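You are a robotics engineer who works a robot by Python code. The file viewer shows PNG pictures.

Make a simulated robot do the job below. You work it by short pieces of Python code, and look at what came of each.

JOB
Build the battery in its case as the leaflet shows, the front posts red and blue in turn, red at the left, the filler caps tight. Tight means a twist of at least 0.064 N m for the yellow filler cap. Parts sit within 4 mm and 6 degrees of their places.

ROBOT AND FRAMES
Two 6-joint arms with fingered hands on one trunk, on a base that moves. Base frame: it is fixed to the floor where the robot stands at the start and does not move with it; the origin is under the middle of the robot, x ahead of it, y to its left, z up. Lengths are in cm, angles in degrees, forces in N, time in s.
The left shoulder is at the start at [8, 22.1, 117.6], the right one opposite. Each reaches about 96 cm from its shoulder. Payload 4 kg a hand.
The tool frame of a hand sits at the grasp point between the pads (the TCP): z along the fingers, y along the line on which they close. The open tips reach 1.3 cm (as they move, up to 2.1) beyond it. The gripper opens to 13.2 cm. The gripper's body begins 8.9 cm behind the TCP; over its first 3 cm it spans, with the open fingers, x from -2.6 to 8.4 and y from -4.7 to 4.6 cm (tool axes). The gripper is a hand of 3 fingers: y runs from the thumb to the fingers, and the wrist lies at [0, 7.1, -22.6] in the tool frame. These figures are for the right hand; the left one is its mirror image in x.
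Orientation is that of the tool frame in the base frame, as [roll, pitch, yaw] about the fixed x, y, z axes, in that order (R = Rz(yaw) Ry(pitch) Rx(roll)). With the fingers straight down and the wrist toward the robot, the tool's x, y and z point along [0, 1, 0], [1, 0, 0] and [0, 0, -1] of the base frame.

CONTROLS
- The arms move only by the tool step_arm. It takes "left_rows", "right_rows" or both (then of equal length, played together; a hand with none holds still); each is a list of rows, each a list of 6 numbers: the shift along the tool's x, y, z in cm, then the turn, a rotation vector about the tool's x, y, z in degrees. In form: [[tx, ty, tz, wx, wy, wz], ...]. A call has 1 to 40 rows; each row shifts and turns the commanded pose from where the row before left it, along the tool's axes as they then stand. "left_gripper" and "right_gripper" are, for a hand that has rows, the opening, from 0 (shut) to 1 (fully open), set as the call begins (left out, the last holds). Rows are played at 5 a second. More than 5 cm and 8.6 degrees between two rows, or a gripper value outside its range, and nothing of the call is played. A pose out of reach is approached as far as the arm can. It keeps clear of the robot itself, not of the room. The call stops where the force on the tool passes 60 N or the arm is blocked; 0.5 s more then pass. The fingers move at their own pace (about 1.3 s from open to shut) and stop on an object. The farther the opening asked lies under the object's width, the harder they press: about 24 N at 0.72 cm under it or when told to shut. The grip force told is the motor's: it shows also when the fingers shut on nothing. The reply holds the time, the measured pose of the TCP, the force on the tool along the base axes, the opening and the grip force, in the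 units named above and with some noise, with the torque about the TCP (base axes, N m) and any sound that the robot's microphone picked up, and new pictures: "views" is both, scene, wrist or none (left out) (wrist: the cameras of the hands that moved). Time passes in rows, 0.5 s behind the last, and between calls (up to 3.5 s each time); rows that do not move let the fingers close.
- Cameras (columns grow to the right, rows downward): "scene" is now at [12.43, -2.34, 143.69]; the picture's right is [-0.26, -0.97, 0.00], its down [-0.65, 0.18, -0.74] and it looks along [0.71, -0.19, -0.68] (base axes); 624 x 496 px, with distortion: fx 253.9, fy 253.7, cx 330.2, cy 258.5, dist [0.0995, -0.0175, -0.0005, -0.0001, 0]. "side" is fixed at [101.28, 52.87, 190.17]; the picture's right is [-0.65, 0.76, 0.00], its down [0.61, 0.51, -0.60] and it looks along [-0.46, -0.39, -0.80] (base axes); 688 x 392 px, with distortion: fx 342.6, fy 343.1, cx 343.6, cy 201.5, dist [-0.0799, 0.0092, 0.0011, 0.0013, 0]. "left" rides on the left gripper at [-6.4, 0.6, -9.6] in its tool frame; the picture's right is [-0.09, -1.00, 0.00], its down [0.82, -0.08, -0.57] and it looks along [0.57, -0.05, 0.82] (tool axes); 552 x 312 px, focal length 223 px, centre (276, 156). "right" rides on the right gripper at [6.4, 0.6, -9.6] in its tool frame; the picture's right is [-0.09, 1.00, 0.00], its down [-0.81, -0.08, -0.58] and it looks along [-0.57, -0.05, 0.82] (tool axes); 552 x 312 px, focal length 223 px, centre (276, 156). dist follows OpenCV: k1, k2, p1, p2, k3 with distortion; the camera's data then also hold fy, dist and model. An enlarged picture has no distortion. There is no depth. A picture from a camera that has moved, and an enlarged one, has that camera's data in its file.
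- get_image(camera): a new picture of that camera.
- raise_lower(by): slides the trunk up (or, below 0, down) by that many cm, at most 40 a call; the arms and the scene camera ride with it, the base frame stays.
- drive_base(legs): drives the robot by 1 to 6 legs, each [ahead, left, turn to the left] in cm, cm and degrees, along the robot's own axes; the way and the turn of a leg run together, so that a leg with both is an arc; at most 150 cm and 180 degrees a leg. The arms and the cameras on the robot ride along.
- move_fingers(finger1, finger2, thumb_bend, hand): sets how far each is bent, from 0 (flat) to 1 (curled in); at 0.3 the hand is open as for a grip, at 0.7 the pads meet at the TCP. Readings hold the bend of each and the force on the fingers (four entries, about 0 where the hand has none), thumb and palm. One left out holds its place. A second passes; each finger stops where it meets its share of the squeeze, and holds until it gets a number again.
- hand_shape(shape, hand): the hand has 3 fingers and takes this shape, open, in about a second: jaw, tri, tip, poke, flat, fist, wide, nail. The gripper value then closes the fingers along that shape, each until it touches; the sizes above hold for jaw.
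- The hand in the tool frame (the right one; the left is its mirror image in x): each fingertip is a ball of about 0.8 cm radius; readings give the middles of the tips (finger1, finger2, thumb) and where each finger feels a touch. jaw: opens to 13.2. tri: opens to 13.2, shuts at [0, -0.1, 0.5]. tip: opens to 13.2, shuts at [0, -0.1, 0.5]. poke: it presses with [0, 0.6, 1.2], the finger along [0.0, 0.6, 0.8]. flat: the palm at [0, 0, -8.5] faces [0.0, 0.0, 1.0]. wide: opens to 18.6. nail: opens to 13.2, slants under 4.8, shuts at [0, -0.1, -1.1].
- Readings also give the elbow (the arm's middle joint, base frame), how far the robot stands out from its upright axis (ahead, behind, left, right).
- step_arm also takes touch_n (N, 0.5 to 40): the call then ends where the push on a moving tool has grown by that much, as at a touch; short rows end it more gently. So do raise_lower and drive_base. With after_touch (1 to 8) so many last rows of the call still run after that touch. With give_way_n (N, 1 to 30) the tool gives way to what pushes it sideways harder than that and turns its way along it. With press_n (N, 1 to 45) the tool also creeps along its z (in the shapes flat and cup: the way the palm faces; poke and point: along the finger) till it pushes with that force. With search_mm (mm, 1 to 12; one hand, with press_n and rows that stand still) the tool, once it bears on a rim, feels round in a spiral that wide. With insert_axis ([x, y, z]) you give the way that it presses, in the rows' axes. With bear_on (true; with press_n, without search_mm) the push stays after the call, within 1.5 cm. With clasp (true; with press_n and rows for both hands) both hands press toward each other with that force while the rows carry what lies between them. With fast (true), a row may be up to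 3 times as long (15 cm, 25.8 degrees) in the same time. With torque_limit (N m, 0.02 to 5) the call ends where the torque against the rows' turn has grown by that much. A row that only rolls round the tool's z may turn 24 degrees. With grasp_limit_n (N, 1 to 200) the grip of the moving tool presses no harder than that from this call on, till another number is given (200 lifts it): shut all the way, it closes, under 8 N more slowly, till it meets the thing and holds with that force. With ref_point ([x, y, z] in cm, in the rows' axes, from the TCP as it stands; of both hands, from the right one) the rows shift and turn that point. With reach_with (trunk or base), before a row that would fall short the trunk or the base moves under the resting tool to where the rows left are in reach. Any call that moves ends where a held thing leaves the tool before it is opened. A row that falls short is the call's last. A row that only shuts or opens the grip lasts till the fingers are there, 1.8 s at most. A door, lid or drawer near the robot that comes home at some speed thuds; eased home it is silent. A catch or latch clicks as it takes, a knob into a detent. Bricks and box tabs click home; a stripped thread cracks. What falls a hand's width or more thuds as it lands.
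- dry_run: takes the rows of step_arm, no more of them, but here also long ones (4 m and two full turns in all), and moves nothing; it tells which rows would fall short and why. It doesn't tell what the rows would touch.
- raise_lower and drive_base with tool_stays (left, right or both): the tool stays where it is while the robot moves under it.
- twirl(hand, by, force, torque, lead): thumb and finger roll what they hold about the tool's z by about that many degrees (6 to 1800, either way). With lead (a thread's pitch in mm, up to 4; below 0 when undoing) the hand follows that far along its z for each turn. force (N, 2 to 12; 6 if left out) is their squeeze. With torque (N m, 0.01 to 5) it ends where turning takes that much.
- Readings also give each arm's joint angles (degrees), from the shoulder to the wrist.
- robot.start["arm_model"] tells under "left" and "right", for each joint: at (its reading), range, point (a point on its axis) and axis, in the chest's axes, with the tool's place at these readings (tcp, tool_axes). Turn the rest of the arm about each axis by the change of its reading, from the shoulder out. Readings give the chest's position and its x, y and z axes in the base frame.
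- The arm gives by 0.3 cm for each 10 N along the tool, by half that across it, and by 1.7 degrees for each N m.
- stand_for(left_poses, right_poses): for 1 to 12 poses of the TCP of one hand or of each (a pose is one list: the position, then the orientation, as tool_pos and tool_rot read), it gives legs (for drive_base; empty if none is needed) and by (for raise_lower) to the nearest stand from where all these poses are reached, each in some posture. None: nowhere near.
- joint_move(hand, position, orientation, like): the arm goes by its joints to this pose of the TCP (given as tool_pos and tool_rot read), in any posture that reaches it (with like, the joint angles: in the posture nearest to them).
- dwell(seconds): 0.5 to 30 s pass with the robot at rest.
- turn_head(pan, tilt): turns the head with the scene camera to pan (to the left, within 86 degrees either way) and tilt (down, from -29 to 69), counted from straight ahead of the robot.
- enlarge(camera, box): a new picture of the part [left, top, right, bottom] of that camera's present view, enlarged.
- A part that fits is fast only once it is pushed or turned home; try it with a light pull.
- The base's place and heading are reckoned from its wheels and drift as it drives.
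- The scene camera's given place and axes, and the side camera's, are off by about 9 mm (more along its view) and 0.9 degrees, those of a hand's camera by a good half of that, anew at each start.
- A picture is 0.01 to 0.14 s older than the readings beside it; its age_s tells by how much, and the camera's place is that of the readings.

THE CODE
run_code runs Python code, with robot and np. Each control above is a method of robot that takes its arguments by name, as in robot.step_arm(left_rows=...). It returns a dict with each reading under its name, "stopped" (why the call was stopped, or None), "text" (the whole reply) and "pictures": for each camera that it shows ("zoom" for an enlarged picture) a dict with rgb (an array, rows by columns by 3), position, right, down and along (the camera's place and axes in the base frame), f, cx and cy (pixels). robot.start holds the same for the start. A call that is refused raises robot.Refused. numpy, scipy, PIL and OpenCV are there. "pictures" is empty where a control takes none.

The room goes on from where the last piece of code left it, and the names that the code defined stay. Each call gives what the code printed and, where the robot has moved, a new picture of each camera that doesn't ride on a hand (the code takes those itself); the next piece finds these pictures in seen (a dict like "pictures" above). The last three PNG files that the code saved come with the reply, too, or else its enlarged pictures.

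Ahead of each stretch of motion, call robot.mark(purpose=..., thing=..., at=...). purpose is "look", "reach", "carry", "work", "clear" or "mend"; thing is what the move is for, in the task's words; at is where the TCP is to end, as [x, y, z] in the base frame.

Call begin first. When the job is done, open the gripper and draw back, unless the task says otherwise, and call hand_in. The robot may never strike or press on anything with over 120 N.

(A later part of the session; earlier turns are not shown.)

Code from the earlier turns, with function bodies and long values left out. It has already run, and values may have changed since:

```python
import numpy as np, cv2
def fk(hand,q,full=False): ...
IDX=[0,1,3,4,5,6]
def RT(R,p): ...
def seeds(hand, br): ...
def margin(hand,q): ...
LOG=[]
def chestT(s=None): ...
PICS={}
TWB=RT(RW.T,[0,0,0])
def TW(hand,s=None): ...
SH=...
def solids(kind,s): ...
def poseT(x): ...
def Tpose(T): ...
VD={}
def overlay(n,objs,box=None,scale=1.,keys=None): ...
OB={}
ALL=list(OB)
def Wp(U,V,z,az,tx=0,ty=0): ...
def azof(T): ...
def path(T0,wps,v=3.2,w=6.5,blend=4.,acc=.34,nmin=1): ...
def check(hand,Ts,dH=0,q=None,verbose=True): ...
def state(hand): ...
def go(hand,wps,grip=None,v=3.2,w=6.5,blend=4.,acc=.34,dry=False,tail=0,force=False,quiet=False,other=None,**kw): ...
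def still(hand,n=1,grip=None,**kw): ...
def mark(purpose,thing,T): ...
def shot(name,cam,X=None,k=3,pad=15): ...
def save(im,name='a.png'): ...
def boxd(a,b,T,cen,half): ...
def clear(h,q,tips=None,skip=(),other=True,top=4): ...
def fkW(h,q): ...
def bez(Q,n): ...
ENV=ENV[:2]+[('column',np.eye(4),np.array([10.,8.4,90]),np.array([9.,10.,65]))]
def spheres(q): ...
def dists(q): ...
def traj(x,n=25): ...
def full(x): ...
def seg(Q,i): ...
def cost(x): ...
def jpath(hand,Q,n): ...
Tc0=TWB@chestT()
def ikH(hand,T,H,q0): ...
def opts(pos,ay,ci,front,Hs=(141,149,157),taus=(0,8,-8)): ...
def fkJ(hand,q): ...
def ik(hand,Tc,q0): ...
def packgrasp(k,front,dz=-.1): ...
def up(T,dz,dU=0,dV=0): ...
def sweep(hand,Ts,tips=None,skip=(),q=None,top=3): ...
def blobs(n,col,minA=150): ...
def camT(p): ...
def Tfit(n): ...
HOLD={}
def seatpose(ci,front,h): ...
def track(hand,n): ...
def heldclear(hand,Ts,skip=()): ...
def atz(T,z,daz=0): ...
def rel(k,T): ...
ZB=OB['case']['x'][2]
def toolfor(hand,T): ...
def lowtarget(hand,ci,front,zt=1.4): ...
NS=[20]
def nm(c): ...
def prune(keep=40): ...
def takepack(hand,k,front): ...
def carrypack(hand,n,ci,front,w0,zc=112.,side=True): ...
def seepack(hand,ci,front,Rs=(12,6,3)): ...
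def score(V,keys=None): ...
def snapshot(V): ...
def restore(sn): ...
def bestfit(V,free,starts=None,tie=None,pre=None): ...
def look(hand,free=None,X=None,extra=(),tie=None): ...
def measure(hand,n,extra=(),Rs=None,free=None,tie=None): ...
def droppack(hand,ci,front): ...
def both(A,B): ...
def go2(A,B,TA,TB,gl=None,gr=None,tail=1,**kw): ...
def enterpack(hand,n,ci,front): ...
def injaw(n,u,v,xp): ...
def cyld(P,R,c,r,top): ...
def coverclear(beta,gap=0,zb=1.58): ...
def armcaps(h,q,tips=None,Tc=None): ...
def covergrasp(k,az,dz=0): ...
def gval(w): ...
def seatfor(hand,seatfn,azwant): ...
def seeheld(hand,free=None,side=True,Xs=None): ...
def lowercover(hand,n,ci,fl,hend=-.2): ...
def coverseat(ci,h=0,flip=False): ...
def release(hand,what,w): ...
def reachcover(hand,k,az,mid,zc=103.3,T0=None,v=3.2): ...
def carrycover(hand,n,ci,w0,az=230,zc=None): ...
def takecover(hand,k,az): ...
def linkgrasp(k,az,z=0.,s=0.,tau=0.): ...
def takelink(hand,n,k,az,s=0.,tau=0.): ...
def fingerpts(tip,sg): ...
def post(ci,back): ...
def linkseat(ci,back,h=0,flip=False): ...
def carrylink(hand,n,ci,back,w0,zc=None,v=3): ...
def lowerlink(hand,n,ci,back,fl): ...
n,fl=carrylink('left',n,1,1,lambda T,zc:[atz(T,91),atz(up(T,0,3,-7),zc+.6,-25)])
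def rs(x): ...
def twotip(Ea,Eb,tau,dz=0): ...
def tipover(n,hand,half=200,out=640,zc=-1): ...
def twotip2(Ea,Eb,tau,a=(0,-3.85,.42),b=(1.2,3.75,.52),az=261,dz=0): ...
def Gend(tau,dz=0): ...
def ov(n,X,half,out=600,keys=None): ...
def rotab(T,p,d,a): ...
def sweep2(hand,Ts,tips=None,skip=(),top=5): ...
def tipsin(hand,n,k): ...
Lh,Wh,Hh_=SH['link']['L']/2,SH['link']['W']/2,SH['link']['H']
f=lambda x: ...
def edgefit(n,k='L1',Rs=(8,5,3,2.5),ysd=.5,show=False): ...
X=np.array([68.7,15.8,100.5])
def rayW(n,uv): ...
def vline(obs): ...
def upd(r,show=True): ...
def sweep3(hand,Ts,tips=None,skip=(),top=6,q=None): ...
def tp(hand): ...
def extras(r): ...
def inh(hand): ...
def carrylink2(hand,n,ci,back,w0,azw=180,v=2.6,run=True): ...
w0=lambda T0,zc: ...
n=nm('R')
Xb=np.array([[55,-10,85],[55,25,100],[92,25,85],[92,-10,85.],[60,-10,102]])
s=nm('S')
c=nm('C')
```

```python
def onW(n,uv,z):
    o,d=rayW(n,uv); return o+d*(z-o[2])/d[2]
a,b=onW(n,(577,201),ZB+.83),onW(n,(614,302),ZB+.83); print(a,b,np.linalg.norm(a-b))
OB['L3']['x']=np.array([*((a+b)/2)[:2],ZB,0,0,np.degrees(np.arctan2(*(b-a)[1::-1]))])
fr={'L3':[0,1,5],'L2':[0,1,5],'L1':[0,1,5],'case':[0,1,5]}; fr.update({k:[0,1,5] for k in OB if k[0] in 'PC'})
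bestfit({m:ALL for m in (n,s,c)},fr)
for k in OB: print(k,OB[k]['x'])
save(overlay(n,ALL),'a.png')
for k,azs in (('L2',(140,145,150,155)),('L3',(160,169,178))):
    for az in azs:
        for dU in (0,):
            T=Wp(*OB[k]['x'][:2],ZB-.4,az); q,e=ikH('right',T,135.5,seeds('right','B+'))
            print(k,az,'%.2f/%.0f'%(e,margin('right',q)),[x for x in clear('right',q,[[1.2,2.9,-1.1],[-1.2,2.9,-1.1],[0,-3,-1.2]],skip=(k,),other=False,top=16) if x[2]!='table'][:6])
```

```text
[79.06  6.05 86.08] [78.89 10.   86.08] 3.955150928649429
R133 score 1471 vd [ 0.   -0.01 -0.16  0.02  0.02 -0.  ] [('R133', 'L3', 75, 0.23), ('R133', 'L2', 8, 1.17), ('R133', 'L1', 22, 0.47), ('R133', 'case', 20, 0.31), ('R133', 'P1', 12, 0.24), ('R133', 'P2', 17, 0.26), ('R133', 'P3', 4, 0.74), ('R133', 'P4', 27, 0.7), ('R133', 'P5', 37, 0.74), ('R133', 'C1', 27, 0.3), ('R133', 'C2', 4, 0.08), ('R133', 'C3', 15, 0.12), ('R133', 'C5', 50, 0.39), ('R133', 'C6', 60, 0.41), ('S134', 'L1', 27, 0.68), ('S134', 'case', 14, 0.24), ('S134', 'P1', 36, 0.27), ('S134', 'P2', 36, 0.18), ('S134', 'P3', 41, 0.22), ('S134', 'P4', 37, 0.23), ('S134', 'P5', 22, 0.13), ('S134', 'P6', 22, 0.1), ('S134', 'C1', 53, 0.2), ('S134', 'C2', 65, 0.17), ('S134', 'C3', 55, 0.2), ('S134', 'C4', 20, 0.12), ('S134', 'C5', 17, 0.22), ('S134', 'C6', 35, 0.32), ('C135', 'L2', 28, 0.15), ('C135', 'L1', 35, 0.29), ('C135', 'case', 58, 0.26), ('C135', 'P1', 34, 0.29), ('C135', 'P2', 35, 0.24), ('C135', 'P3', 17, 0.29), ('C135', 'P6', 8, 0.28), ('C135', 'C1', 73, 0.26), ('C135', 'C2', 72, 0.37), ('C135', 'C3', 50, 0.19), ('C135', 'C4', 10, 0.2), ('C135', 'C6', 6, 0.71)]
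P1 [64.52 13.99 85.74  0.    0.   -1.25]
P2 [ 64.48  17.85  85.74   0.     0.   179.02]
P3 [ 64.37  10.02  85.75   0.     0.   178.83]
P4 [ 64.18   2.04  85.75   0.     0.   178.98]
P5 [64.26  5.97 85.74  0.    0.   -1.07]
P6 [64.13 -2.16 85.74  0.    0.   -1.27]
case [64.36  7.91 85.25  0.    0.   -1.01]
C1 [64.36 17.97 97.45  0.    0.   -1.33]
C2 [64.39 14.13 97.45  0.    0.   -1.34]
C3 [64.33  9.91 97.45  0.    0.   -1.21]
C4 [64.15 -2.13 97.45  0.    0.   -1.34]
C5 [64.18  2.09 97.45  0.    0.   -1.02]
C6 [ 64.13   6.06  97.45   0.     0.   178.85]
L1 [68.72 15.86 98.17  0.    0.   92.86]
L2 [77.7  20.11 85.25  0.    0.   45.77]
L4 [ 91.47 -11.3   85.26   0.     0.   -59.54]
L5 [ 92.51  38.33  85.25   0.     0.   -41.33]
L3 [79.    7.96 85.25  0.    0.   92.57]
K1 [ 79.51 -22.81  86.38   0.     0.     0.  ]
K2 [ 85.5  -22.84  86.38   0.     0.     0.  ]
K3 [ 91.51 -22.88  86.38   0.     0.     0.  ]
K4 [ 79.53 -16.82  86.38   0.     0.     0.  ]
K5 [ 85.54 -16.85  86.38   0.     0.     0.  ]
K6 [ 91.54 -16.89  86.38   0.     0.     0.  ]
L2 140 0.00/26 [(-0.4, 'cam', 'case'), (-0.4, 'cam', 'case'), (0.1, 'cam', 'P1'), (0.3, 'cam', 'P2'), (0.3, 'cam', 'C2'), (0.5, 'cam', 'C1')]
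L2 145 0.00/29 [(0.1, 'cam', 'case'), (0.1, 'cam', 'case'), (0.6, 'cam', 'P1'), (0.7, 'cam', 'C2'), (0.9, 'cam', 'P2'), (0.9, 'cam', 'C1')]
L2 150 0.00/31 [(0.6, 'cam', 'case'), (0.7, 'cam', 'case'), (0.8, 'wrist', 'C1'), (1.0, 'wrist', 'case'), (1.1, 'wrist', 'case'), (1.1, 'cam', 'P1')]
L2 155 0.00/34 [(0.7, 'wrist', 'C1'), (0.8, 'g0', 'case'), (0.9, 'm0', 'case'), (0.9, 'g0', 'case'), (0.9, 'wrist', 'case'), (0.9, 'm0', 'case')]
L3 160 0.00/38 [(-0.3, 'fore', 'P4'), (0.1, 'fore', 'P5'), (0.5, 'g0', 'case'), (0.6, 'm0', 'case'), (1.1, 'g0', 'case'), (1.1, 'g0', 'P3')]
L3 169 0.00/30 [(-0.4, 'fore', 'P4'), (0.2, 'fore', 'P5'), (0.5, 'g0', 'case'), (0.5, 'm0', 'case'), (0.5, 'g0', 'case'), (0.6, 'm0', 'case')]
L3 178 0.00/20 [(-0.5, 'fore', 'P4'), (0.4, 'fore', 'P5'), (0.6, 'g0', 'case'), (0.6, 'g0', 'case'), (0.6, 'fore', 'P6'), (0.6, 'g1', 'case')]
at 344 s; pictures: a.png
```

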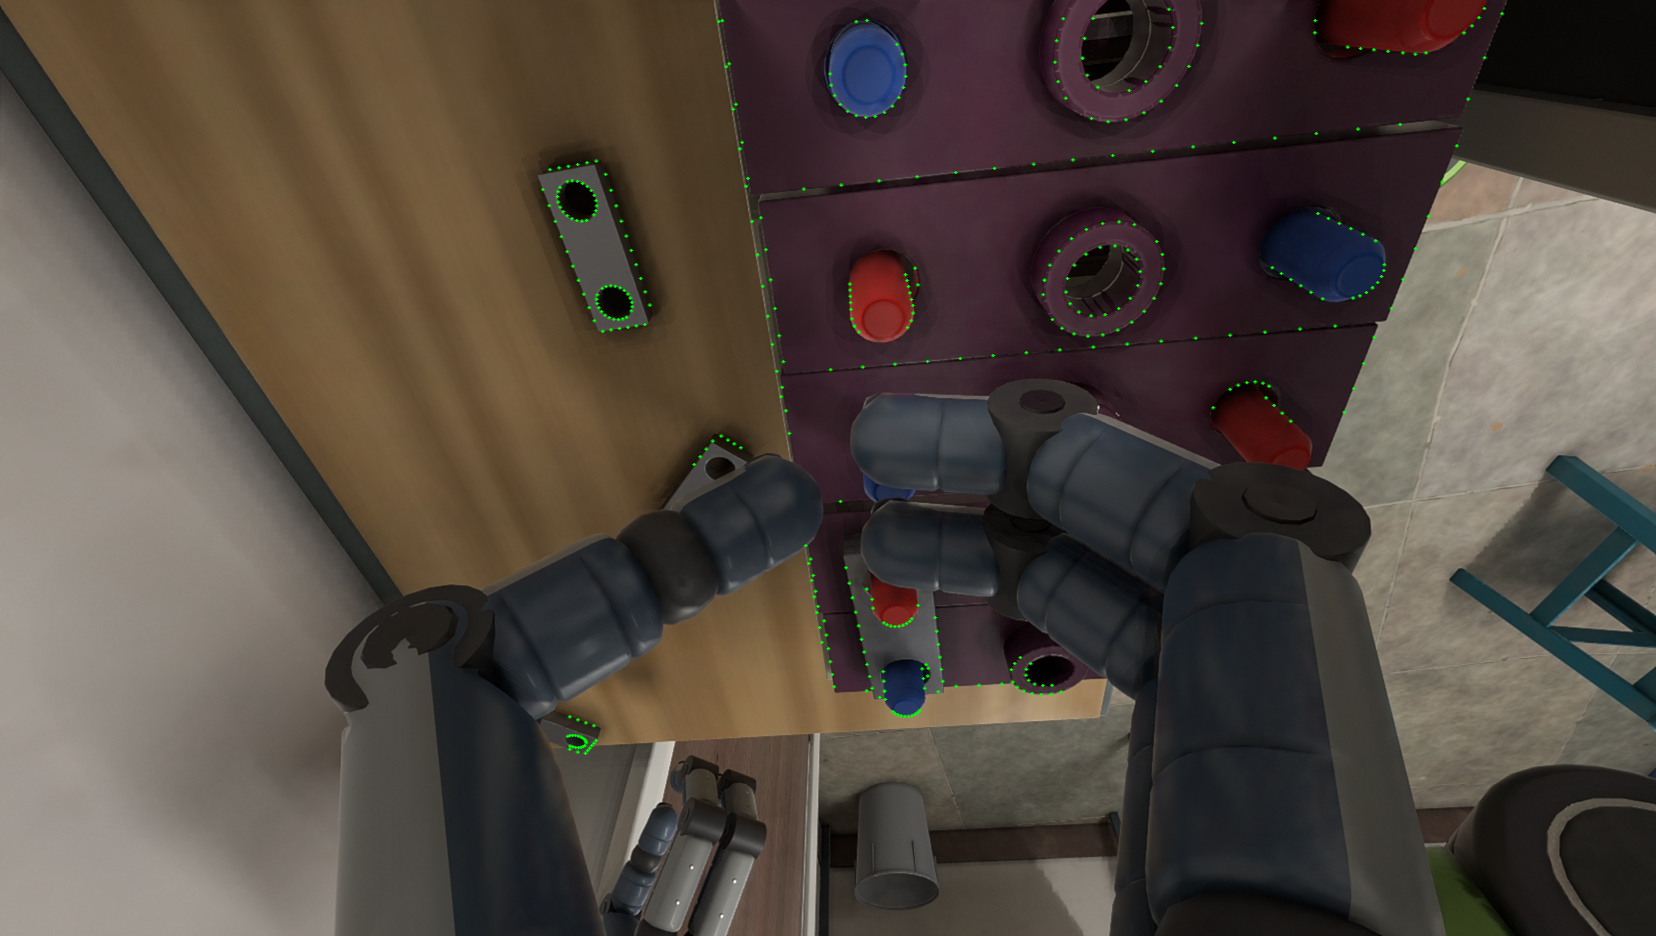

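```python
tN=[[1.2,2.5,-1.1],[-1.2,2.5,-1.1],[0,-2.6,-1.2]]
cases=[('right',Wp(77.7,20.1,ZB-.4,148),'L2'),('right',Wp(79,8,ZB-.4,182),'L3'),('left',Wp(79,8,ZB-.1,183),'L3'),('left',linkgrasp('L5',229,-.4),'L5'),('right',Wp(91.5,-11,ZB-.4,186),'L4'),('right',Wp(91.5,-22.9,87.4,170),'K3'),('right',Wp(91.5,-16.9,87.4,170),'K6'),('right',Wp(79.5,-16.9,87.4,170),'K4'),('right',Wp(68.4,-.2,100,180),''),('right',Wp(60,4,100,180),''),('right',Wp(60.2,12,100,180),'')]
Tc_=TWB@chestT()
for H in (138,141,144):
    print('H',H); Tc=Tc_.copy(); Tc[2,3]=H
    for h,T,k in cases:
        q,e=ik(h,np.linalg.inv(Tc)@T,seeds(h,'B+')); C=armcaps(h,q,tN,Tc); out=[]
        Bx=list(ENV[1:])+[(k2,poseT(o['x']),np.array(cen,float),np.array(hf,float)) for k2,o in OB.items() if k2!=k for cen,hf in solids(o['kind'],SH[o['kind']])]
        for kk,(a,b,r_) in C.items():
            for nm_,T2,cen,hf in Bx:
                if nm_=='wall' or np.linalg.norm(T2[:3,3]-a)<45: out.append((round(float(boxd(a,b,T2,cen,hf)-r_),1),kk,nm_))
        best={}
        for d,a,b in sorted(out): best.setdefault(a,(d,a,b))
        print('  ',h,k,T[:2,3].round(0),'%.2f/%.0f'%(e,margin(h,q)),q[IDX].round(0),list(best.values())[:4])
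```

```text
H 138
   right L2 [78. 20.] 0.00/33 [ -39.   33.   61.  -38.  -82. -107.] [(0.3, 'cam', 'case'), (0.7, 'wrist', 'C1'), (1.0, 'g0', 'case'), (1.1, 'm0', 'case')]
   right L3 [79.  8.] 0.00/17 [ -24.   18.   85.  -16.  -66. -155.] [(0.5, 'g1', 'case'), (0.6, 'm1', 'case'), (0.7, 'fore', 'P4'), (0.7, 'g0', 'case')]
   left L3 [79.  8.] 0.00/24 [ -28.   21.   81.  -20.  -67. -148.] [(0.5, 'g1', 'case'), (0.6, 'm1', 'case'), (0.7, 'g0', 'case'), (0.7, 'm0', 'case')]
   left L5 [92. 38.] 0.00/46 [   1.   41.   48.  -32.  -62. -125.] [(0.9, 'cam', 'wall'), (0.9, 'g2', 'wall'), (0.9, 'm2', 'wall'), (1.9, 'body', 'wall')]
   right L4 [ 92. -11.] 4.48/0 [  -4.   32.   63.   -7.  -54. -172.] [(0.0, 'g2', 'wall'), (0.1, 'm2', 'wall'), (2.1, 'f2', 'wall'), (2.9, 'body', 'wall')]
   right K3 [ 92. -23.] 2.14/0 [   8.   33.   65.   -6.  -58. -172.] [(0.1, 'g2', 'wall'), (0.1, 'm2', 'wall'), (0.7, 'm0', 'K2'), (0.8, 'f0', 'K2')]
   right K6 [ 92. -17.] 0.00/1 [   3.   32.   67.   -6.  -60. -171.] [(0.2, 'g2', 'wall'), (0.3, 'm2', 'wall'), (0.8, 'm0', 'K5'), (0.9, 'f0', 'K5')]
   right K4 [ 80. -17.] 0.33/0 [   4.   13.   97.   -6.  -70. -172.] [(0.9, 'm2', 'K5'), (1.0, 'f2', 'K5'), (3.7, 'f0', 'K1'), (3.9, 'g2', 'K5')]
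   right  [68. -0.] 0.00/7 [ -20.    9.  125.  -13.  -96. -165.] [(1.1, 'f0', 'C4'), (1.1, 'f1', 'C5'), (1.8, 'f2', 'P4'), (2.0, 'm0', 'C4')]
   right  [60.  4.] 0.00/12 [ -33.    1.  135.  -21. -100. -157.] [(1.2, 'f0', 'P4'), (1.3, 'f1', 'P5'), (1.3, 'f2', 'C5'), (2.2, 'm2', 'C5')]
   right  [60. 12.] 0.00/13 [ -43.    8.  126.  -27. -102. -149.] [(1.2, 'f0', 'P3'), (1.3, 'f1', 'P1'), (1.4, 'f2', 'C2'), (2.3, 'm2', 'C2')]
H 141
   right L2 [78. 20.] 0.00/37 [ -39.   34.   55.  -39.  -78. -103.] [(0.3, 'cam', 'case'), (0.7, 'wrist', 'C1'), (1.0, 'g0', 'case'), (1.1, 'm0', 'case')]
   right L3 [79.  8.] 0.00/18 [ -24.   18.   80.  -17.  -61. -154.] [(0.5, 'g1', 'case'), (0.6, 'm1', 'case'), (0.7, 'g0', 'case'), (0.7, 'm0', 'case')]
   left L3 [79.  8.] 0.00/26 [ -28.   21.   77.  -21.  -63. -146.] [(0.5, 'g1', 'case'), (0.6, 'm1', 'case'), (0.7, 'g0', 'case'), (0.7, 'm0', 'case')]
   left L5 [92. 38.] 0.00/37 [   1.   43.   39.  -34.  -57. -121.] [(0.9, 'cam', 'wall'), (0.9, 'g2', 'wall'), (0.9, 'm2', 'wall'), (1.9, 'body', 'wall')]
   right L4 [ 92. -11.] 4.19/0 [  -4.   32.   56.   -8.  -49. -172.] [(-0.0, 'g2', 'wall'), (0.0, 'm2', 'wall'), (2.1, 'f2', 'wall'), (2.8, 'body', 'wall')]
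   right K3 [ 92. -23.] 1.92/0 [   8.   33.   60.   -6.  -53. -172.] [(0.1, 'g2', 'wall'), (0.1, 'm2', 'wall'), (0.7, 'm0', 'K2'), (0.8, 'f0', 'K2')]
   right K6 [ 92. -17.] 0.00/1 [   3.   32.   62.   -6.  -55. -171.] [(0.2, 'g2', 'wall'), (0.3, 'm2', 'wall'), (0.8, 'm0', 'K5'), (0.9, 'f0', 'K5')]
   right K4 [ 80. -17.] 0.15/0 [   4.   12.   93.   -5.  -65. -172.] [(1.0, 'm2', 'K5'), (1.1, 'f2', 'K5'), (3.7, 'f0', 'K1'), (4.0, 'g2', 'K5')]
   right  [68. -0.] 0.00/8 [ -20.    6.  123.  -13.  -91. -164.] [(1.1, 'f0', 'C4'), (1.1, 'f1', 'C5'), (1.8, 'f2', 'P4'), (2.0, 'm0', 'C4')]
   right  [60.  4.] 0.00/15 [ -33.   -2.  132.  -21.  -95. -155.] [(1.2, 'f0', 'P4'), (1.3, 'f1', 'P5'), (1.3, 'f2', 'C5'), (2.2, 'm2', 'C5')]
   right  [60. 12.] 0.00/18 [ -43.    5.  124.  -27.  -97. -147.] [(1.2, 'f0', 'P3'), (1.3, 'f1', 'P1'), (1.4, 'f2', 'C2'), (2.3, 'm2', 'C2')]
H 144
   right L2 [78. 20.] 0.00/42 [-39.  35.  48. -40. -73. -99.] [(0.3, 'cam', 'case'), (0.7, 'wrist', 'C1'), (1.0, 'g0', 'case'), (1.1, 'm0', 'case')]
   right L3 [79.  8.] 0.00/20 [ -24.   18.   75.  -18.  -57. -152.] [(0.5, 'g1', 'case'), (0.6, 'm1', 'case'), (0.7, 'g0', 'case'), (0.7, 'm0', 'case')]
   left L3 [79.  8.] 0.00/28 [ -28.   21.   71.  -22.  -58. -144.] [(0.5, 'g1', 'case'), (0.6, 'm1', 'case'), (0.7, 'g0', 'case'), (0.7, 'm0', 'case')]
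   left L5 [92. 38.] 0.00/24 [   1.   47.   26.  -38.  -50. -114.] [(0.9, 'cam', 'wall'), (0.9, 'g2', 'wall'), (0.9, 'm2', 'wall'), (1.9, 'body', 'wall')]
   right L4 [ 92. -11.] 3.87/0 [  -4.   34.   49.   -8.  -43. -172.] [(-0.1, 'g2', 'wall'), (-0.0, 'm2', 'wall'), (2.0, 'f2', 'wall'), (2.8, 'body', 'wall')]
   right K3 [ 92. -23.] 1.68/0 [   8.   34.   54.   -6.  -48. -172.] [(0.1, 'g2', 'wall'), (0.1, 'm2', 'wall'), (0.7, 'm0', 'K2'), (0.8, 'f0', 'K2')]
   right K6 [ 92. -17.] 0.00/2 [   3.   32.   57.   -6.  -49. -170.] [(0.2, 'g2', 'wall'), (0.3, 'm2', 'wall'), (0.8, 'm0', 'K5'), (0.9, 'f0', 'K5')]
   right K4 [ 80. -17.] 0.00/0 [   4.   11.   88.   -5.  -60. -172.] [(1.0, 'm2', 'K5'), (1.1, 'f2', 'K5'), (3.6, 'f0', 'K1'), (4.0, 'g2', 'K5')]
   right  [68. -0.] 0.00/9 [ -20.    3.  120.  -13.  -86. -163.] [(1.1, 'f0', 'C4'), (1.1, 'f1', 'C5'), (1.8, 'f2', 'P4'), (2.0, 'm0', 'C4')]
   right  [60.  4.] 0.00/18 [ -33.   -5.  129.  -21.  -90. -153.] [(1.2, 'f0', 'P4'), (1.3, 'f1', 'P5'), (1.3, 'f2', 'C5'), (2.2, 'm2', 'C5')]
   right  [60. 12.] 0.00/23 [ -43.    3.  121.  -27.  -92. -144.] [(1.2, 'f0', 'P3'), (1.3, 'f1', 'P1'), (1.4, 'f2', 'C2'), (2.3, 'm2', 'C2')]
at 344 s; pictures: none, as the robot has not moved
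```

```python
def lgrasp(k,az,z,s=0.,dy=0.):
    x=OB[k]['x']; ax=np.radians(x[5]); d=np.array([np.cos(ax),np.sin(ax)]); d*=np.sign(d@[-np.sin(np.radians(az)),np.cos(np.radians(az))])   # along the right tool's +x
    return Wp(x[0]+s*d[0],x[1]+s*d[1],ZB+z,az)@RT(np.eye(3),[0,.04+dy,0])
Hv=up(lgrasp('L2',152,3.2,-.3),0,.4,.2)
mark('reach','link',Hv)
r=upd(robot.raise_lower(by=5.5)); state('right'); state('left')
w=[up(atz(Hv,102),0,1.2,.6),Hv]
Ts=go('right',w,v=3.,w=6,blend=5,dry=True); t37=[[1.2,2.7,-1.1],[-1.2,2.7,-1.1],[0,-2.8,-1.2]]; sweep3('right',Ts,t37,skip=('L2',),top=8); both([TW('left')],Ts)
```

```text
right t 345.3 pos [ 69.67   8.09 106.88] az 178.29 lean [1.01 0.37] F [-0.61  1.59  0.2 ] M [-0.04  0.05  0.03] w 0.0 grip 4.1 H 140.97
left t 345.3 pos [82.06 37.95 95.78] az 228.61 lean [-0.83 -0.34] F [ 1.12 -0.96  0.5 ] M [0.05 0.02 0.  ] w 3.19 grip 0.0 H 140.97
  check right n 12 err 0.00@5 margin 14.6 elbow z 107 step 9 end [ -39.   34.   61.  -37.  -80. -110.]
  clear [(1.3, 'g0', 'case', 11), (1.3, 'm0', 'case', 11), (1.7, 'cam', 'C2', 11), (1.7, 'cam', 'case', 11), (1.9, 'cam', 'C1', 11), (2.0, 'f0', 'case', 11), (2.0, 'g0', 'C1', 9), (2.1, 'm0', 'C1', 9)]
  arms (np.float64(-2.0), 'fore', 'wrist', 8)
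at 345 s; pictures: scene, side
```

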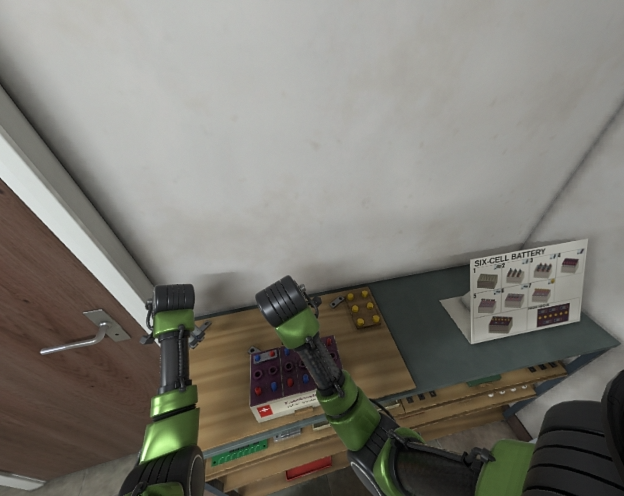

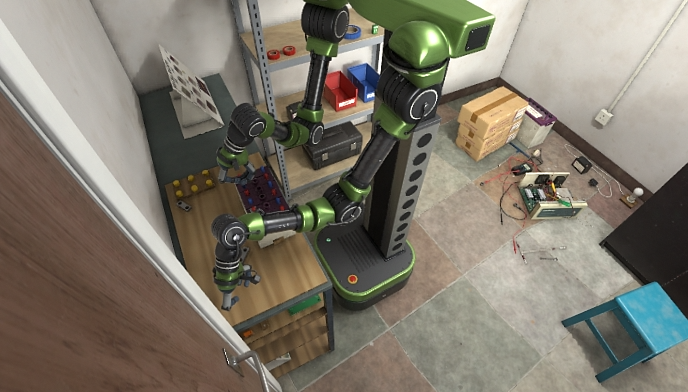

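```python
TL0,TR0=TW('left'),TW('right')
HL=up(linkgrasp('L5',229,3.0),0,-.1,-.3)
A=path(TL0,[Wp(88,35,92,229),HL],v=1.8,w=4,blend=4); B=path(TR0,[Wp(73,-16,104,165)],v=3,w=6)
print(len(A),len(B)); check('left',A); check('right',B); both(A,B); sweep3('left',A,skip=('L5',)); sweep3('right',B)
q=sweep3('left',[HL,linkgrasp('L5',229,-.4)],skip=('L5',),top=10)
```

```text
10 11
  check left n 10 err 0.00@7 margin 30.5 elbow z 108 step 6 end [   1.   40.   49.  -32.  -63. -125.]
  check right n 11 err 0.00@2 margin 1.9 elbow z 105 step 4 end [   2.   13.  122.   -9.  -95. -170.]
  arms (np.float64(15.7), 'fore', 'body', 0)
  clear [(1.2, 'cam', 'wall', 9), (1.3, 'g2', 'wall', 9), (1.3, 'm2', 'wall', 9), (2.0, 'body', 'wall', 9), (2.8, 'f2', 'wall', 9), (2.8, 'wrist', 'wall', 9)]
  clear [(5.8, 'f0', 'P6', 4), (5.8, 'f1', 'P6', 5), (5.8, 'm1', 'P6', 5), (6.0, 'm0', 'P6', 4), (6.1, 'f1', 'P4', 3), (6.2, 'f0', 'P4', 2)]
  clear [(-0.1, 'f0', 'table', 1), (-0.1, 'f1', 'table', 1), (-0.0, 'f2', 'table', 1), (0.8, 'm0', 'table', 1), (0.8, 'm1', 'table', 1), (0.9, 'cam', 'wall', 1), (1.0, 'g2', 'wall', 1), (1.0, 'm2', 'table', 1), (1.0, 'm2', 'wall', 1), (2.0, 'body', 'wall', 0)]
at 345 s; pictures: none, as the robot has not moved
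```

```python
mark('reach','link',HL)
r=go2(A,B,TL0,TR0,gr=gval(3.7),tail=1,grasp_limit_n=30)
n=look('left',{'L5':[0,1,5]}); print(OB['L5']['x'],Tpose(np.linalg.inv(linkgrasp('L5',229,0))@Tfit(n)))
s=nm('S'); shot(s,'side',np.array([[80,50,85],[100,30,85],[80,30,85],[90,45,115.]]),6,4)
save(np.hstack([cv2.resize(overlay(n,ALL),None,fx=.7,fy=.7),cv2.resize(PICS[s]['rgb'],(int(PICS[s]['rgb'].shape[1]*655/PICS[s]['rgb'].shape[0]),655))]),'a.png')
```

```text
> left joints allow a turn about the tool's z of: [30.0, -30.0]
  > right joints allow a turn about the tool's z of: [60.0, 0.0]
left t 348.8 pos [92.36 38.06 88.42] az 228.80 lean [-0.21 -0.08] F [0.24 0.2  0.3 ] M [ 0.   -0.01 -0.02] w 3.19 grip 0.1 H 141.04
right t 348.8 pos [ 72.98 -15.81 103.91] az 165.20 lean [0.22 0.05] F [0.98 0.8  0.  ] M [ 0.01  0.01 -0.02] w 3.67 grip 0.0 H 141.04
L136 score 70 vd [ 0.   -0.02  0.03  0.01 -0.   -0.  ] [('L136', 'L5', 74, 0.21)]
[ 92.5   38.23  85.25   0.     0.   -41.39] [ 0.18  0.26 -3.06 -0.08 -0.03 -0.13]
at 349 s; pictures: scene, side
```

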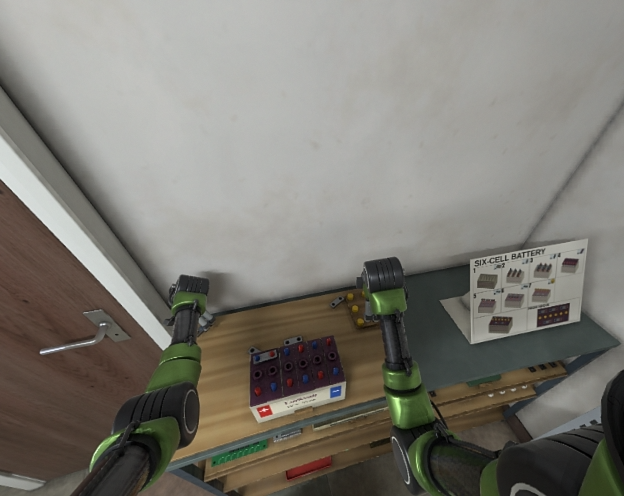

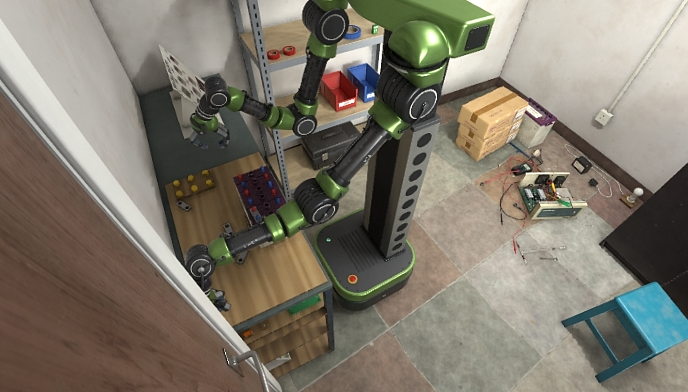

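```python
def pinch(hand,n,k,G,lim=9):
    h=Tfit(n)[2,3]-G[2,3]
    go(hand,[up(G,h-.4),G],T0=Tfit(n),v=.45,blend=.3,touch_n=2.5,quiet=True); tp(hand)
    still(hand,4,grip=0.,grasp_limit_n=lim,press_n=3); tp(hand)
    n=look(hand,{k:[0,1,2,3,4,5]}); HOLD[hand]=(k,np.linalg.inv(Tfit(n))@poseT(OB[k]['x'])); print('in hand',Tpose(HOLD[hand][1]),tipsin(hand,n,k)[:,2]); return n
def extras(r):
    for l in r['text'].split('\n'):
        k=l.split(':')[0]
        if not(k.startswith(('left_','right_','left j','right j','chest','head','robot x','stands','trunk','stops so far','stopped in')) or k=='t') and l.strip(): print('  >',l)
n=pinch('left',n,'L5',linkgrasp('L5',229,-.8,.15))
mark('carry','link',[79,8,86])
r=upd(robot.step_arm(left_rows=[[0,0,-.6,0,0,0],[0,0,-.6,0,0,0]])); state('left'); tp('left'); n=inh('left')
save(ov(n,OB['L5']['x'][:3]+[0,0,.5],260,900),'a.png')
```

```text
STOPPED: stopped in row 11 (left hand): the force on the tool changed by as much as was asked; the commanded pose now lies on the row's line, as far along as the tool got
left t 351.8 pos [92.55 38.27 84.89] az 228.70 lean [0.13 0.15] F [ 0.99 -0.91  1.8 ] M [ 0.01 -0.01  0.02] w 3.19 grip 0.2 H 141.03
  tips [[-1.17, 2.37, -1.08], [1.16, 2.39, -1.09], [0.1, -2.48, -1.2]] ff [0.0, 0.1, 1.3] touch-off [None, None, [-0.11, 0.05, 0.96]]
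left t 353.5 pos [92.46 38.4  84.73] az 228.60 lean [0.07 0.08] F [-1.66  1.82  1.6 ] M [0.03 0.04 0.  ] w 1.9 grip 9.6 H 140.99
  tips [[-1.24, 1.59, -1.11], [1.2, 1.61, -1.07], [-0.01, -1.78, -1.27]] ff [3.9, 4.0, 9.9] touch-off [[0.07, -0.6, 0.01], [-0.09, -0.52, -0.05], [0.0, 0.57, 0.27]]
L138 score 60 vd [-0. -0.  0. -0. -0.  0.] [('L138', 'L5', 71, 0.24)]
in hand [  -0.17   -0.01   -0.55 -179.87   -0.25   -0.24] [0.56 0.53 0.72]
left t 354.5 pos [92.58 38.13 85.81] az 228.60 lean [0.07 0.08] F [ 1.32  0.19 -0.8 ] M [-0.03 -0.01  0.02] w 1.88 grip 9.1 H 141.02
  tips [[-1.24, 1.59, -1.11], [1.2, 1.61, -1.07], [-0.01, -1.78, -1.27]] ff [3.8, 3.7, 7.1] touch-off [[0.1, -0.65, 0.06], [-0.1, -0.66, -0.11], [-0.01, 0.57, 0.1]]
in hand [ -0.16  -0.01  -0.5  179.86  -0.17  -0.24] t 354.5 tip heights [0.6  0.57 0.78]
at 355 s; pictures: scene, side, a.png
```

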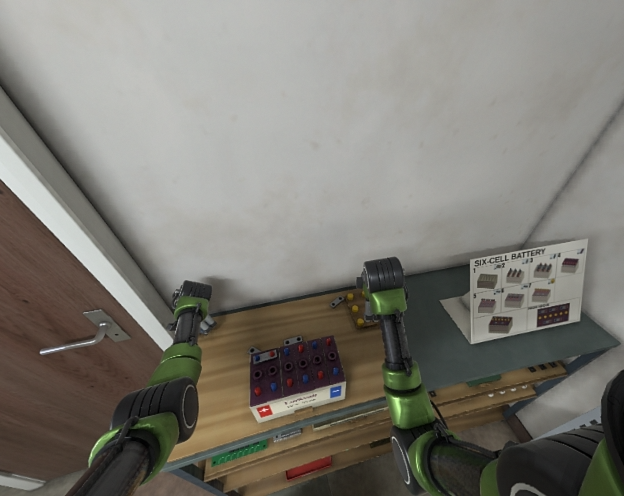

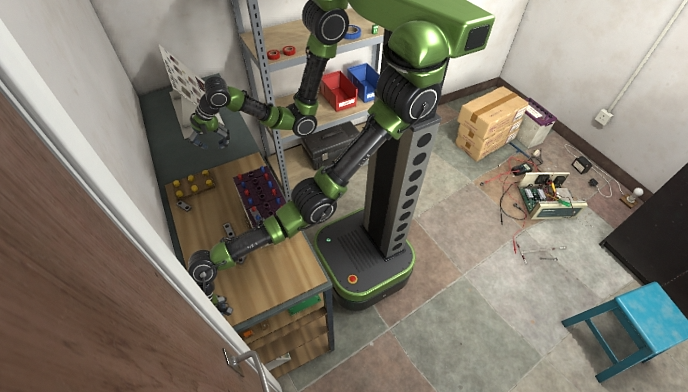

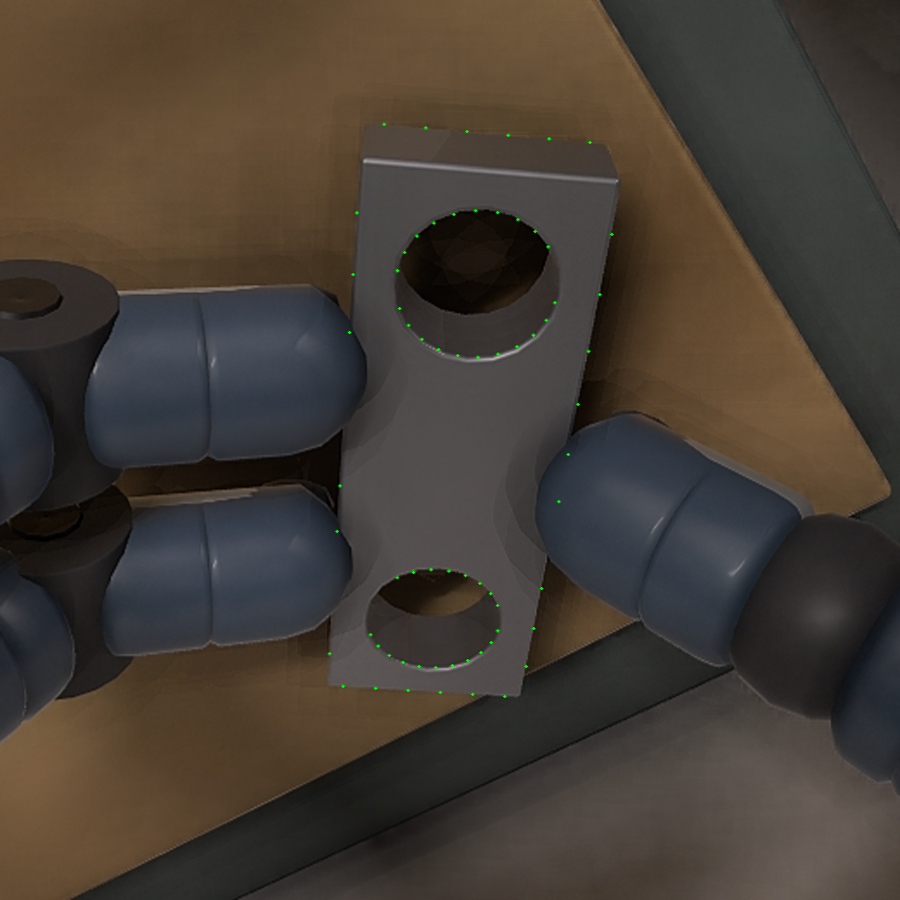

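```python
def stackpose(k2,h,fl): 
    x=OB[k2]['x'].copy(); x[2]=ZB+Hh_+h; x[5]+=180*fl; return poseT(x)
fl=seatfor('left',lambda f:stackpose('L3',0,f),183); Tst=toolfor('left',stackpose('L3',.7,fl)); print(Tpose(Tst),azof(Tst))
w=[Wp(89,26,86.2,215),up(atz(Tst,Tst[2,3],6),0,6,3),up(Tst,0,.3)]
Ts=go('left',w,T0=Tfit(n),v=2.,w=4,blend=5,acc=.2,dry=True); heldclear('left',Ts); sweep3('left',Ts,skip=('L5',),top=16); both(Ts,[TW('right')])
```

```text
[  79.      7.79   86.28 -179.86   -0.17  -87.68] 182.32447145741696
  check left n 22 err 0.00@21 margin 24.4 elbow z 107 step 3 end [ -28.   21.   78.  -20.  -64. -148.]
  held [(0.7, 'L3', 21), (4.2, 'L2', 12), (7.0, 'case', 21), (7.6, 'P1', 21)]
  clear [(0.4, 'f0', 'L3', 18), (0.4, 'f1', 'L3', 18), (0.7, 'f0', 'table', 0), (0.7, 'f1', 'table', 0), (0.9, 'f2', 'L3', 21), (0.9, 'f2', 'table', 0), (1.1, 'm1', 'L3', 17), (1.2, 'm0', 'L3', 16), (1.3, 'g0', 'case', 21), (1.3, 'm0', 'case', 21), (1.4, 'cam', 'wall', 0), (1.4, 'g1', 'case', 21), (1.4, 'm1', 'case', 21), (1.4, 'm1', 'table', 0), (1.5, 'm0', 'table', 0), (1.6, 'g2', 'wall', 0)]
  arms (np.float64(14.3), 'wrist', 'body', 21)
at 355 s; pictures: none, as the robot has not moved
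```

```python
mark('carry','link',Tst)
go('left',w,T0=Tfit(n),v=2.,w=4,blend=5,acc=.2,quiet=True,tail=1); tp('left'); n=inh('left')
G0=HOLD['left'][1].copy(); bestfit({n:ALL},{'L5':[0,1,2,3,4,5],'L3':[0,1,5]}); HOLD['left']=('L5',np.linalg.inv(Tfit(n))@poseT(OB['L5']['x'])); print(OB['L3']['x'],rel('L5',stackpose('L3',0,fl)))
save(ov(n,OB['L5']['x'][:3]+[0,0,.5],400,900),'a.png')
```

```text
STOPPED: stopped in row 15 (left hand): the held thing left the tool; the commanded pose is now the measured one
left t 357.9 pos [86.88 18.23 86.55] az 200.80 lean [ 0.39 -0.17] F [0.43 0.27 0.1 ] M [-0.01 -0.03  0.03] w 0.79 grip 8.9 H 141.02
right t 357.9 pos [ 73.01 -15.84 103.89] az 165.20 lean [0.22 0.05] F [-0.53  0.55  0.8 ] M [ 0.   -0.03  0.01] w 3.67 grip 0.1 H 141.02
Traceback (most recent call last):
  File "code157", line 2, in <module>
    go('left',w,T0=Tfit(n),v=2.,w=4,blend=5,acc=.2,quiet=True,tail=1); tp('left'); n=inh('left')
    ~~^^^^^^^^^^^^^^^^^^^^^^^^^^^^^^^^^^^^^^^^^^^^^^^^^^^^^^^^^^^^^^^
  File "code141", line 8, in upd
    if 'passed its limit' in s_ or 'blocked' in s_ or 'left the tool' in s_: state('left'); state('right'); raise RuntimeError(s_)
                                                                                                            ^^^^^^^^^^^^^^^^^^^^^^
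RuntimeError: stopped in row 15 (left hand): the held thing left the tool; the commanded pose is now the measured one
at 358 s; pictures: scene, side
```

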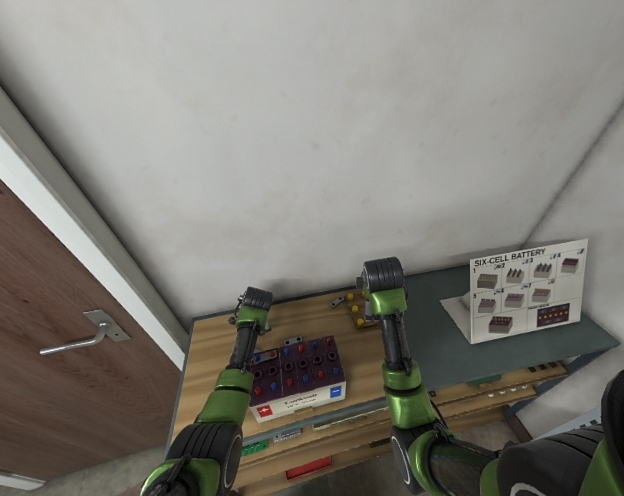

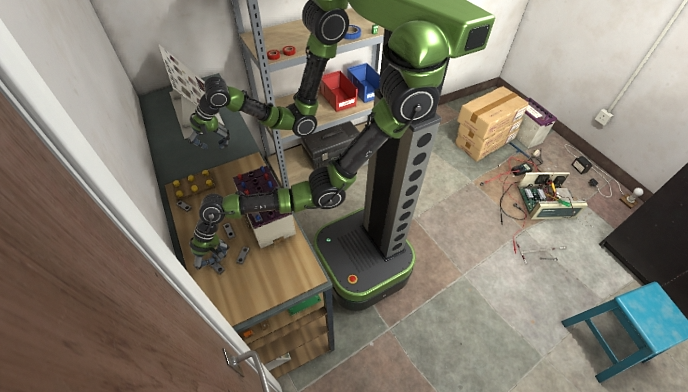

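```python
HOLD.pop('left',None); Ts3=list(Ts)
n=nm('L'); shot(n,'left'); Xb=np.array([[72,0,85],[72,35,85],[97,35,85],[97,0,85.]]); s=nm('S'); shot(s,'side',Xb,6,4); c=nm('C'); shot(c,'scene',Xb,6,4)
def bias(hand,T0,Ts,H,dt=.2):
    q=ikH(hand,T0,H,seeds(hand,'B+'))[0]; out=[]; Tc=Tc0.copy(); Tc[2,3]=H
    for T in Ts:
        q1=ikH(hand,T,H,q)[0]; m=(q+q1)/2; d=(q1-q)
        a=(Tc@fk(hand,m+d))[:3,3]-2*(Tc@fk(hand,m))[:3,3]+(Tc@fk(hand,m-d))[:3,3]; out.append(a/dt); q=q1
    return np.cumsum(out,0)
T0=Wp(92.58,38.13,85.81,228.6); print('3',bias('left',T0,Ts3,141)[:15,2].round(1))
T0=Wp(84.82,12.91,85.77,171.8); P_=path(T0,[Wp(80,10,101.1,177),Wp(68.5,7.9,101.6,178.3),Wp(68.5,7.9,100.6,178.3)],2.6,4.5,[4,1.2],.2); print('2',bias('right',T0,P_,135.5)[:,2].round(1))
T0=Wp(90.95,16.88,85.39,165.3); P_=path(T0,[Wp(85,13,85.9,172)],.5,3); print('slow',bias('right',T0,P_,135.5)[-1].round(1))
T0=Wp(60.7,39.2,84.8,255.4); P_=path(T0,[Wp(60.7,39.2,88,255.4),Wp(63,33,101.6,230),Wp(68.5,15.9,101.6,181),Wp(68.5,15.9,100.5,181)],3,5.5,[3,3,1.2],.26); print('1',bias('left',T0,P_,147.5)[:,2].round(1))
save(PICS[n]['rgb'],'a.png'); save(PICS[s]['rgb'],'b.png')
```

```text
3 [0.  0.1 0.1 0.2 0.3 0.4 0.5 0.6 0.6 0.7 0.7 0.7 0.8 0.8 0.8]
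2 [-0.  -0.  -0.1 -0.2 -0.5 -0.8 -1.2 -1.6 -1.9 -1.7 -1.5 -1.4 -1.3 -1.2 -1.2]
slow [-2.  -0.7  1. ]
1 [-0.  -0.  -0.  -0.1 -0.1 -0.3 -0.4 -0.4 -0.3 -0.3 -0.2 -0.1 -0.   0.1  0.3  0.4  0.5  0.5  0.5]
at 358 s; pictures: a.png, b.png
```

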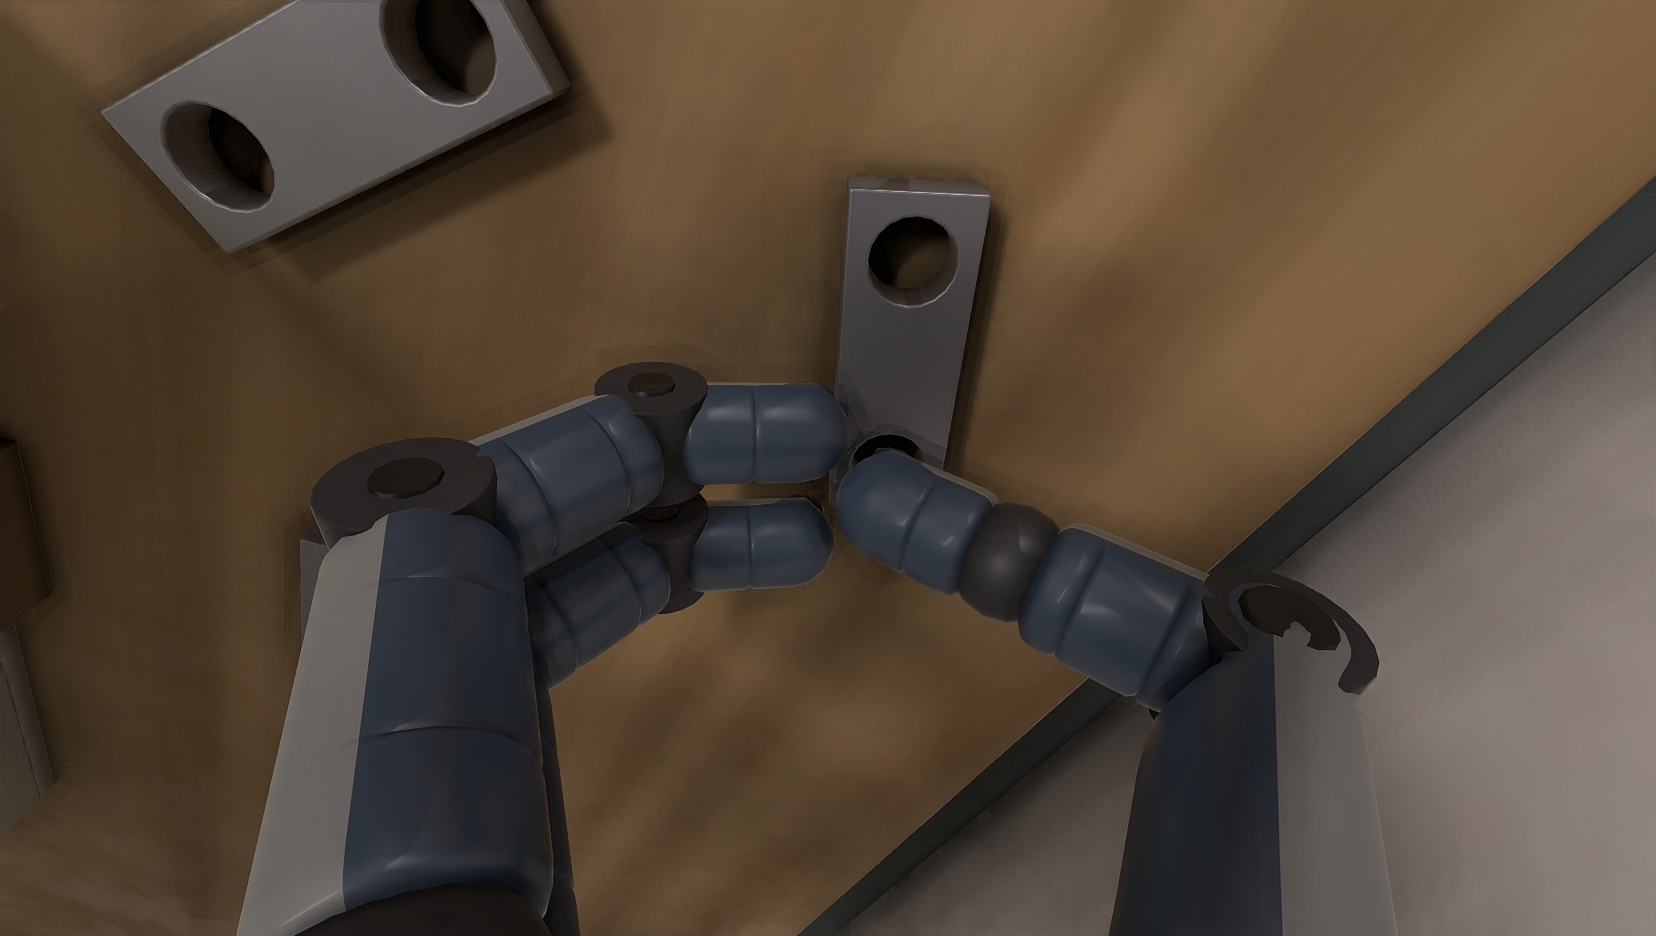

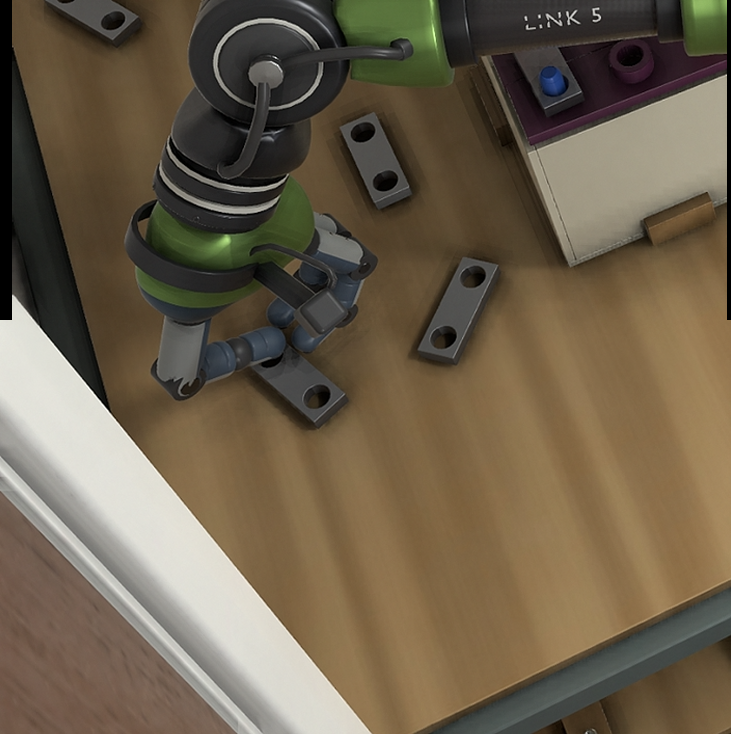

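```python
a=onW(n,(912,260),ZB+.83); e1,e2=onW(n,(849,189),ZB+.83),onW(n,(989,197),ZB+.83); d=(e2-e1)[:2]; ax=np.degrees(np.arctan2(d[1],d[0]))+90; u=np.array([np.cos(np.radians(ax)),np.sin(np.radians(ax))]); u*=np.sign(u@(a-(e1+e2)/2)[:2])
OB['L5']['x']=np.array([*(a[:2]+2*u),ZB,0,0,ax]); print(OB['L5']['x'])
bestfit({m:ALL for m in (n,s,c)},{k:[0,1,5] for k in ('L5','L2','L3')})
for k in ('L5','L2','L3'): print(k,OB[k]['x'])
Hv=linkgrasp('L5',201,1.35); mark('mend','link',linkgrasp('L5',201,-.4))
go('left',[Hv],grip=gval(3.3),T0=Tfit(n),v=.7,w=3,tail=1,grasp_limit_n=30,quiet=True); tp('left')
n=look('left',{'L5':[0,1,5]}); print(Tpose(np.linalg.inv(linkgrasp('L5',201,0))@Tfit(n)))
save(ov(n,OB['L5']['x'][:3]+[0,0,.5],330,900),'a.png')
```

```text
[ 87.11  20.03  85.25   0.     0.   113.34]
L140 score 827 vd [ 0.04  0.01 -0.   -0.03 -0.05  0.03] [('L140', 'L5', 52, 0.3), ('L140', 'L2', 61, 0.22), ('S141', 'L5', 54, 0.23), ('S141', 'L2', 73, 0.2), ('S141', 'L3', 53, 0.14), ('C142', 'L3', 66, 0.13)]
L5 [ 87.18  20.    85.25   0.     0.   113.52]
L2 [77.75 20.09 85.25  0.    0.   47.58]
L3 [79.01  7.96 85.25  0.    0.   92.54]
left t 359.7 pos [87.06 19.96 86.72] az 203.40 lean [ 0.26 -0.1 ] F [-0.12  0.6   0.4 ] M [-0.01 -0.03  0.03] w 3.28 grip 0.0 H 140.98
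  tips [[-1.23, 2.36, -1.11], [1.17, 2.45, -1.12], [0.03, -2.56, -1.22]] ff [0.0, 0.0, 0.0] touch-off [None, None, None]
L143 score 144 vd [-0.03 -0.07  0.03  0.01  0.    0.03] [('L143', 'L5', 75, 0.2)]
[ 0.03  0.07 -1.34  0.19 -0.02  0.19]
at 360 s; pictures: scene, side, a.png
```

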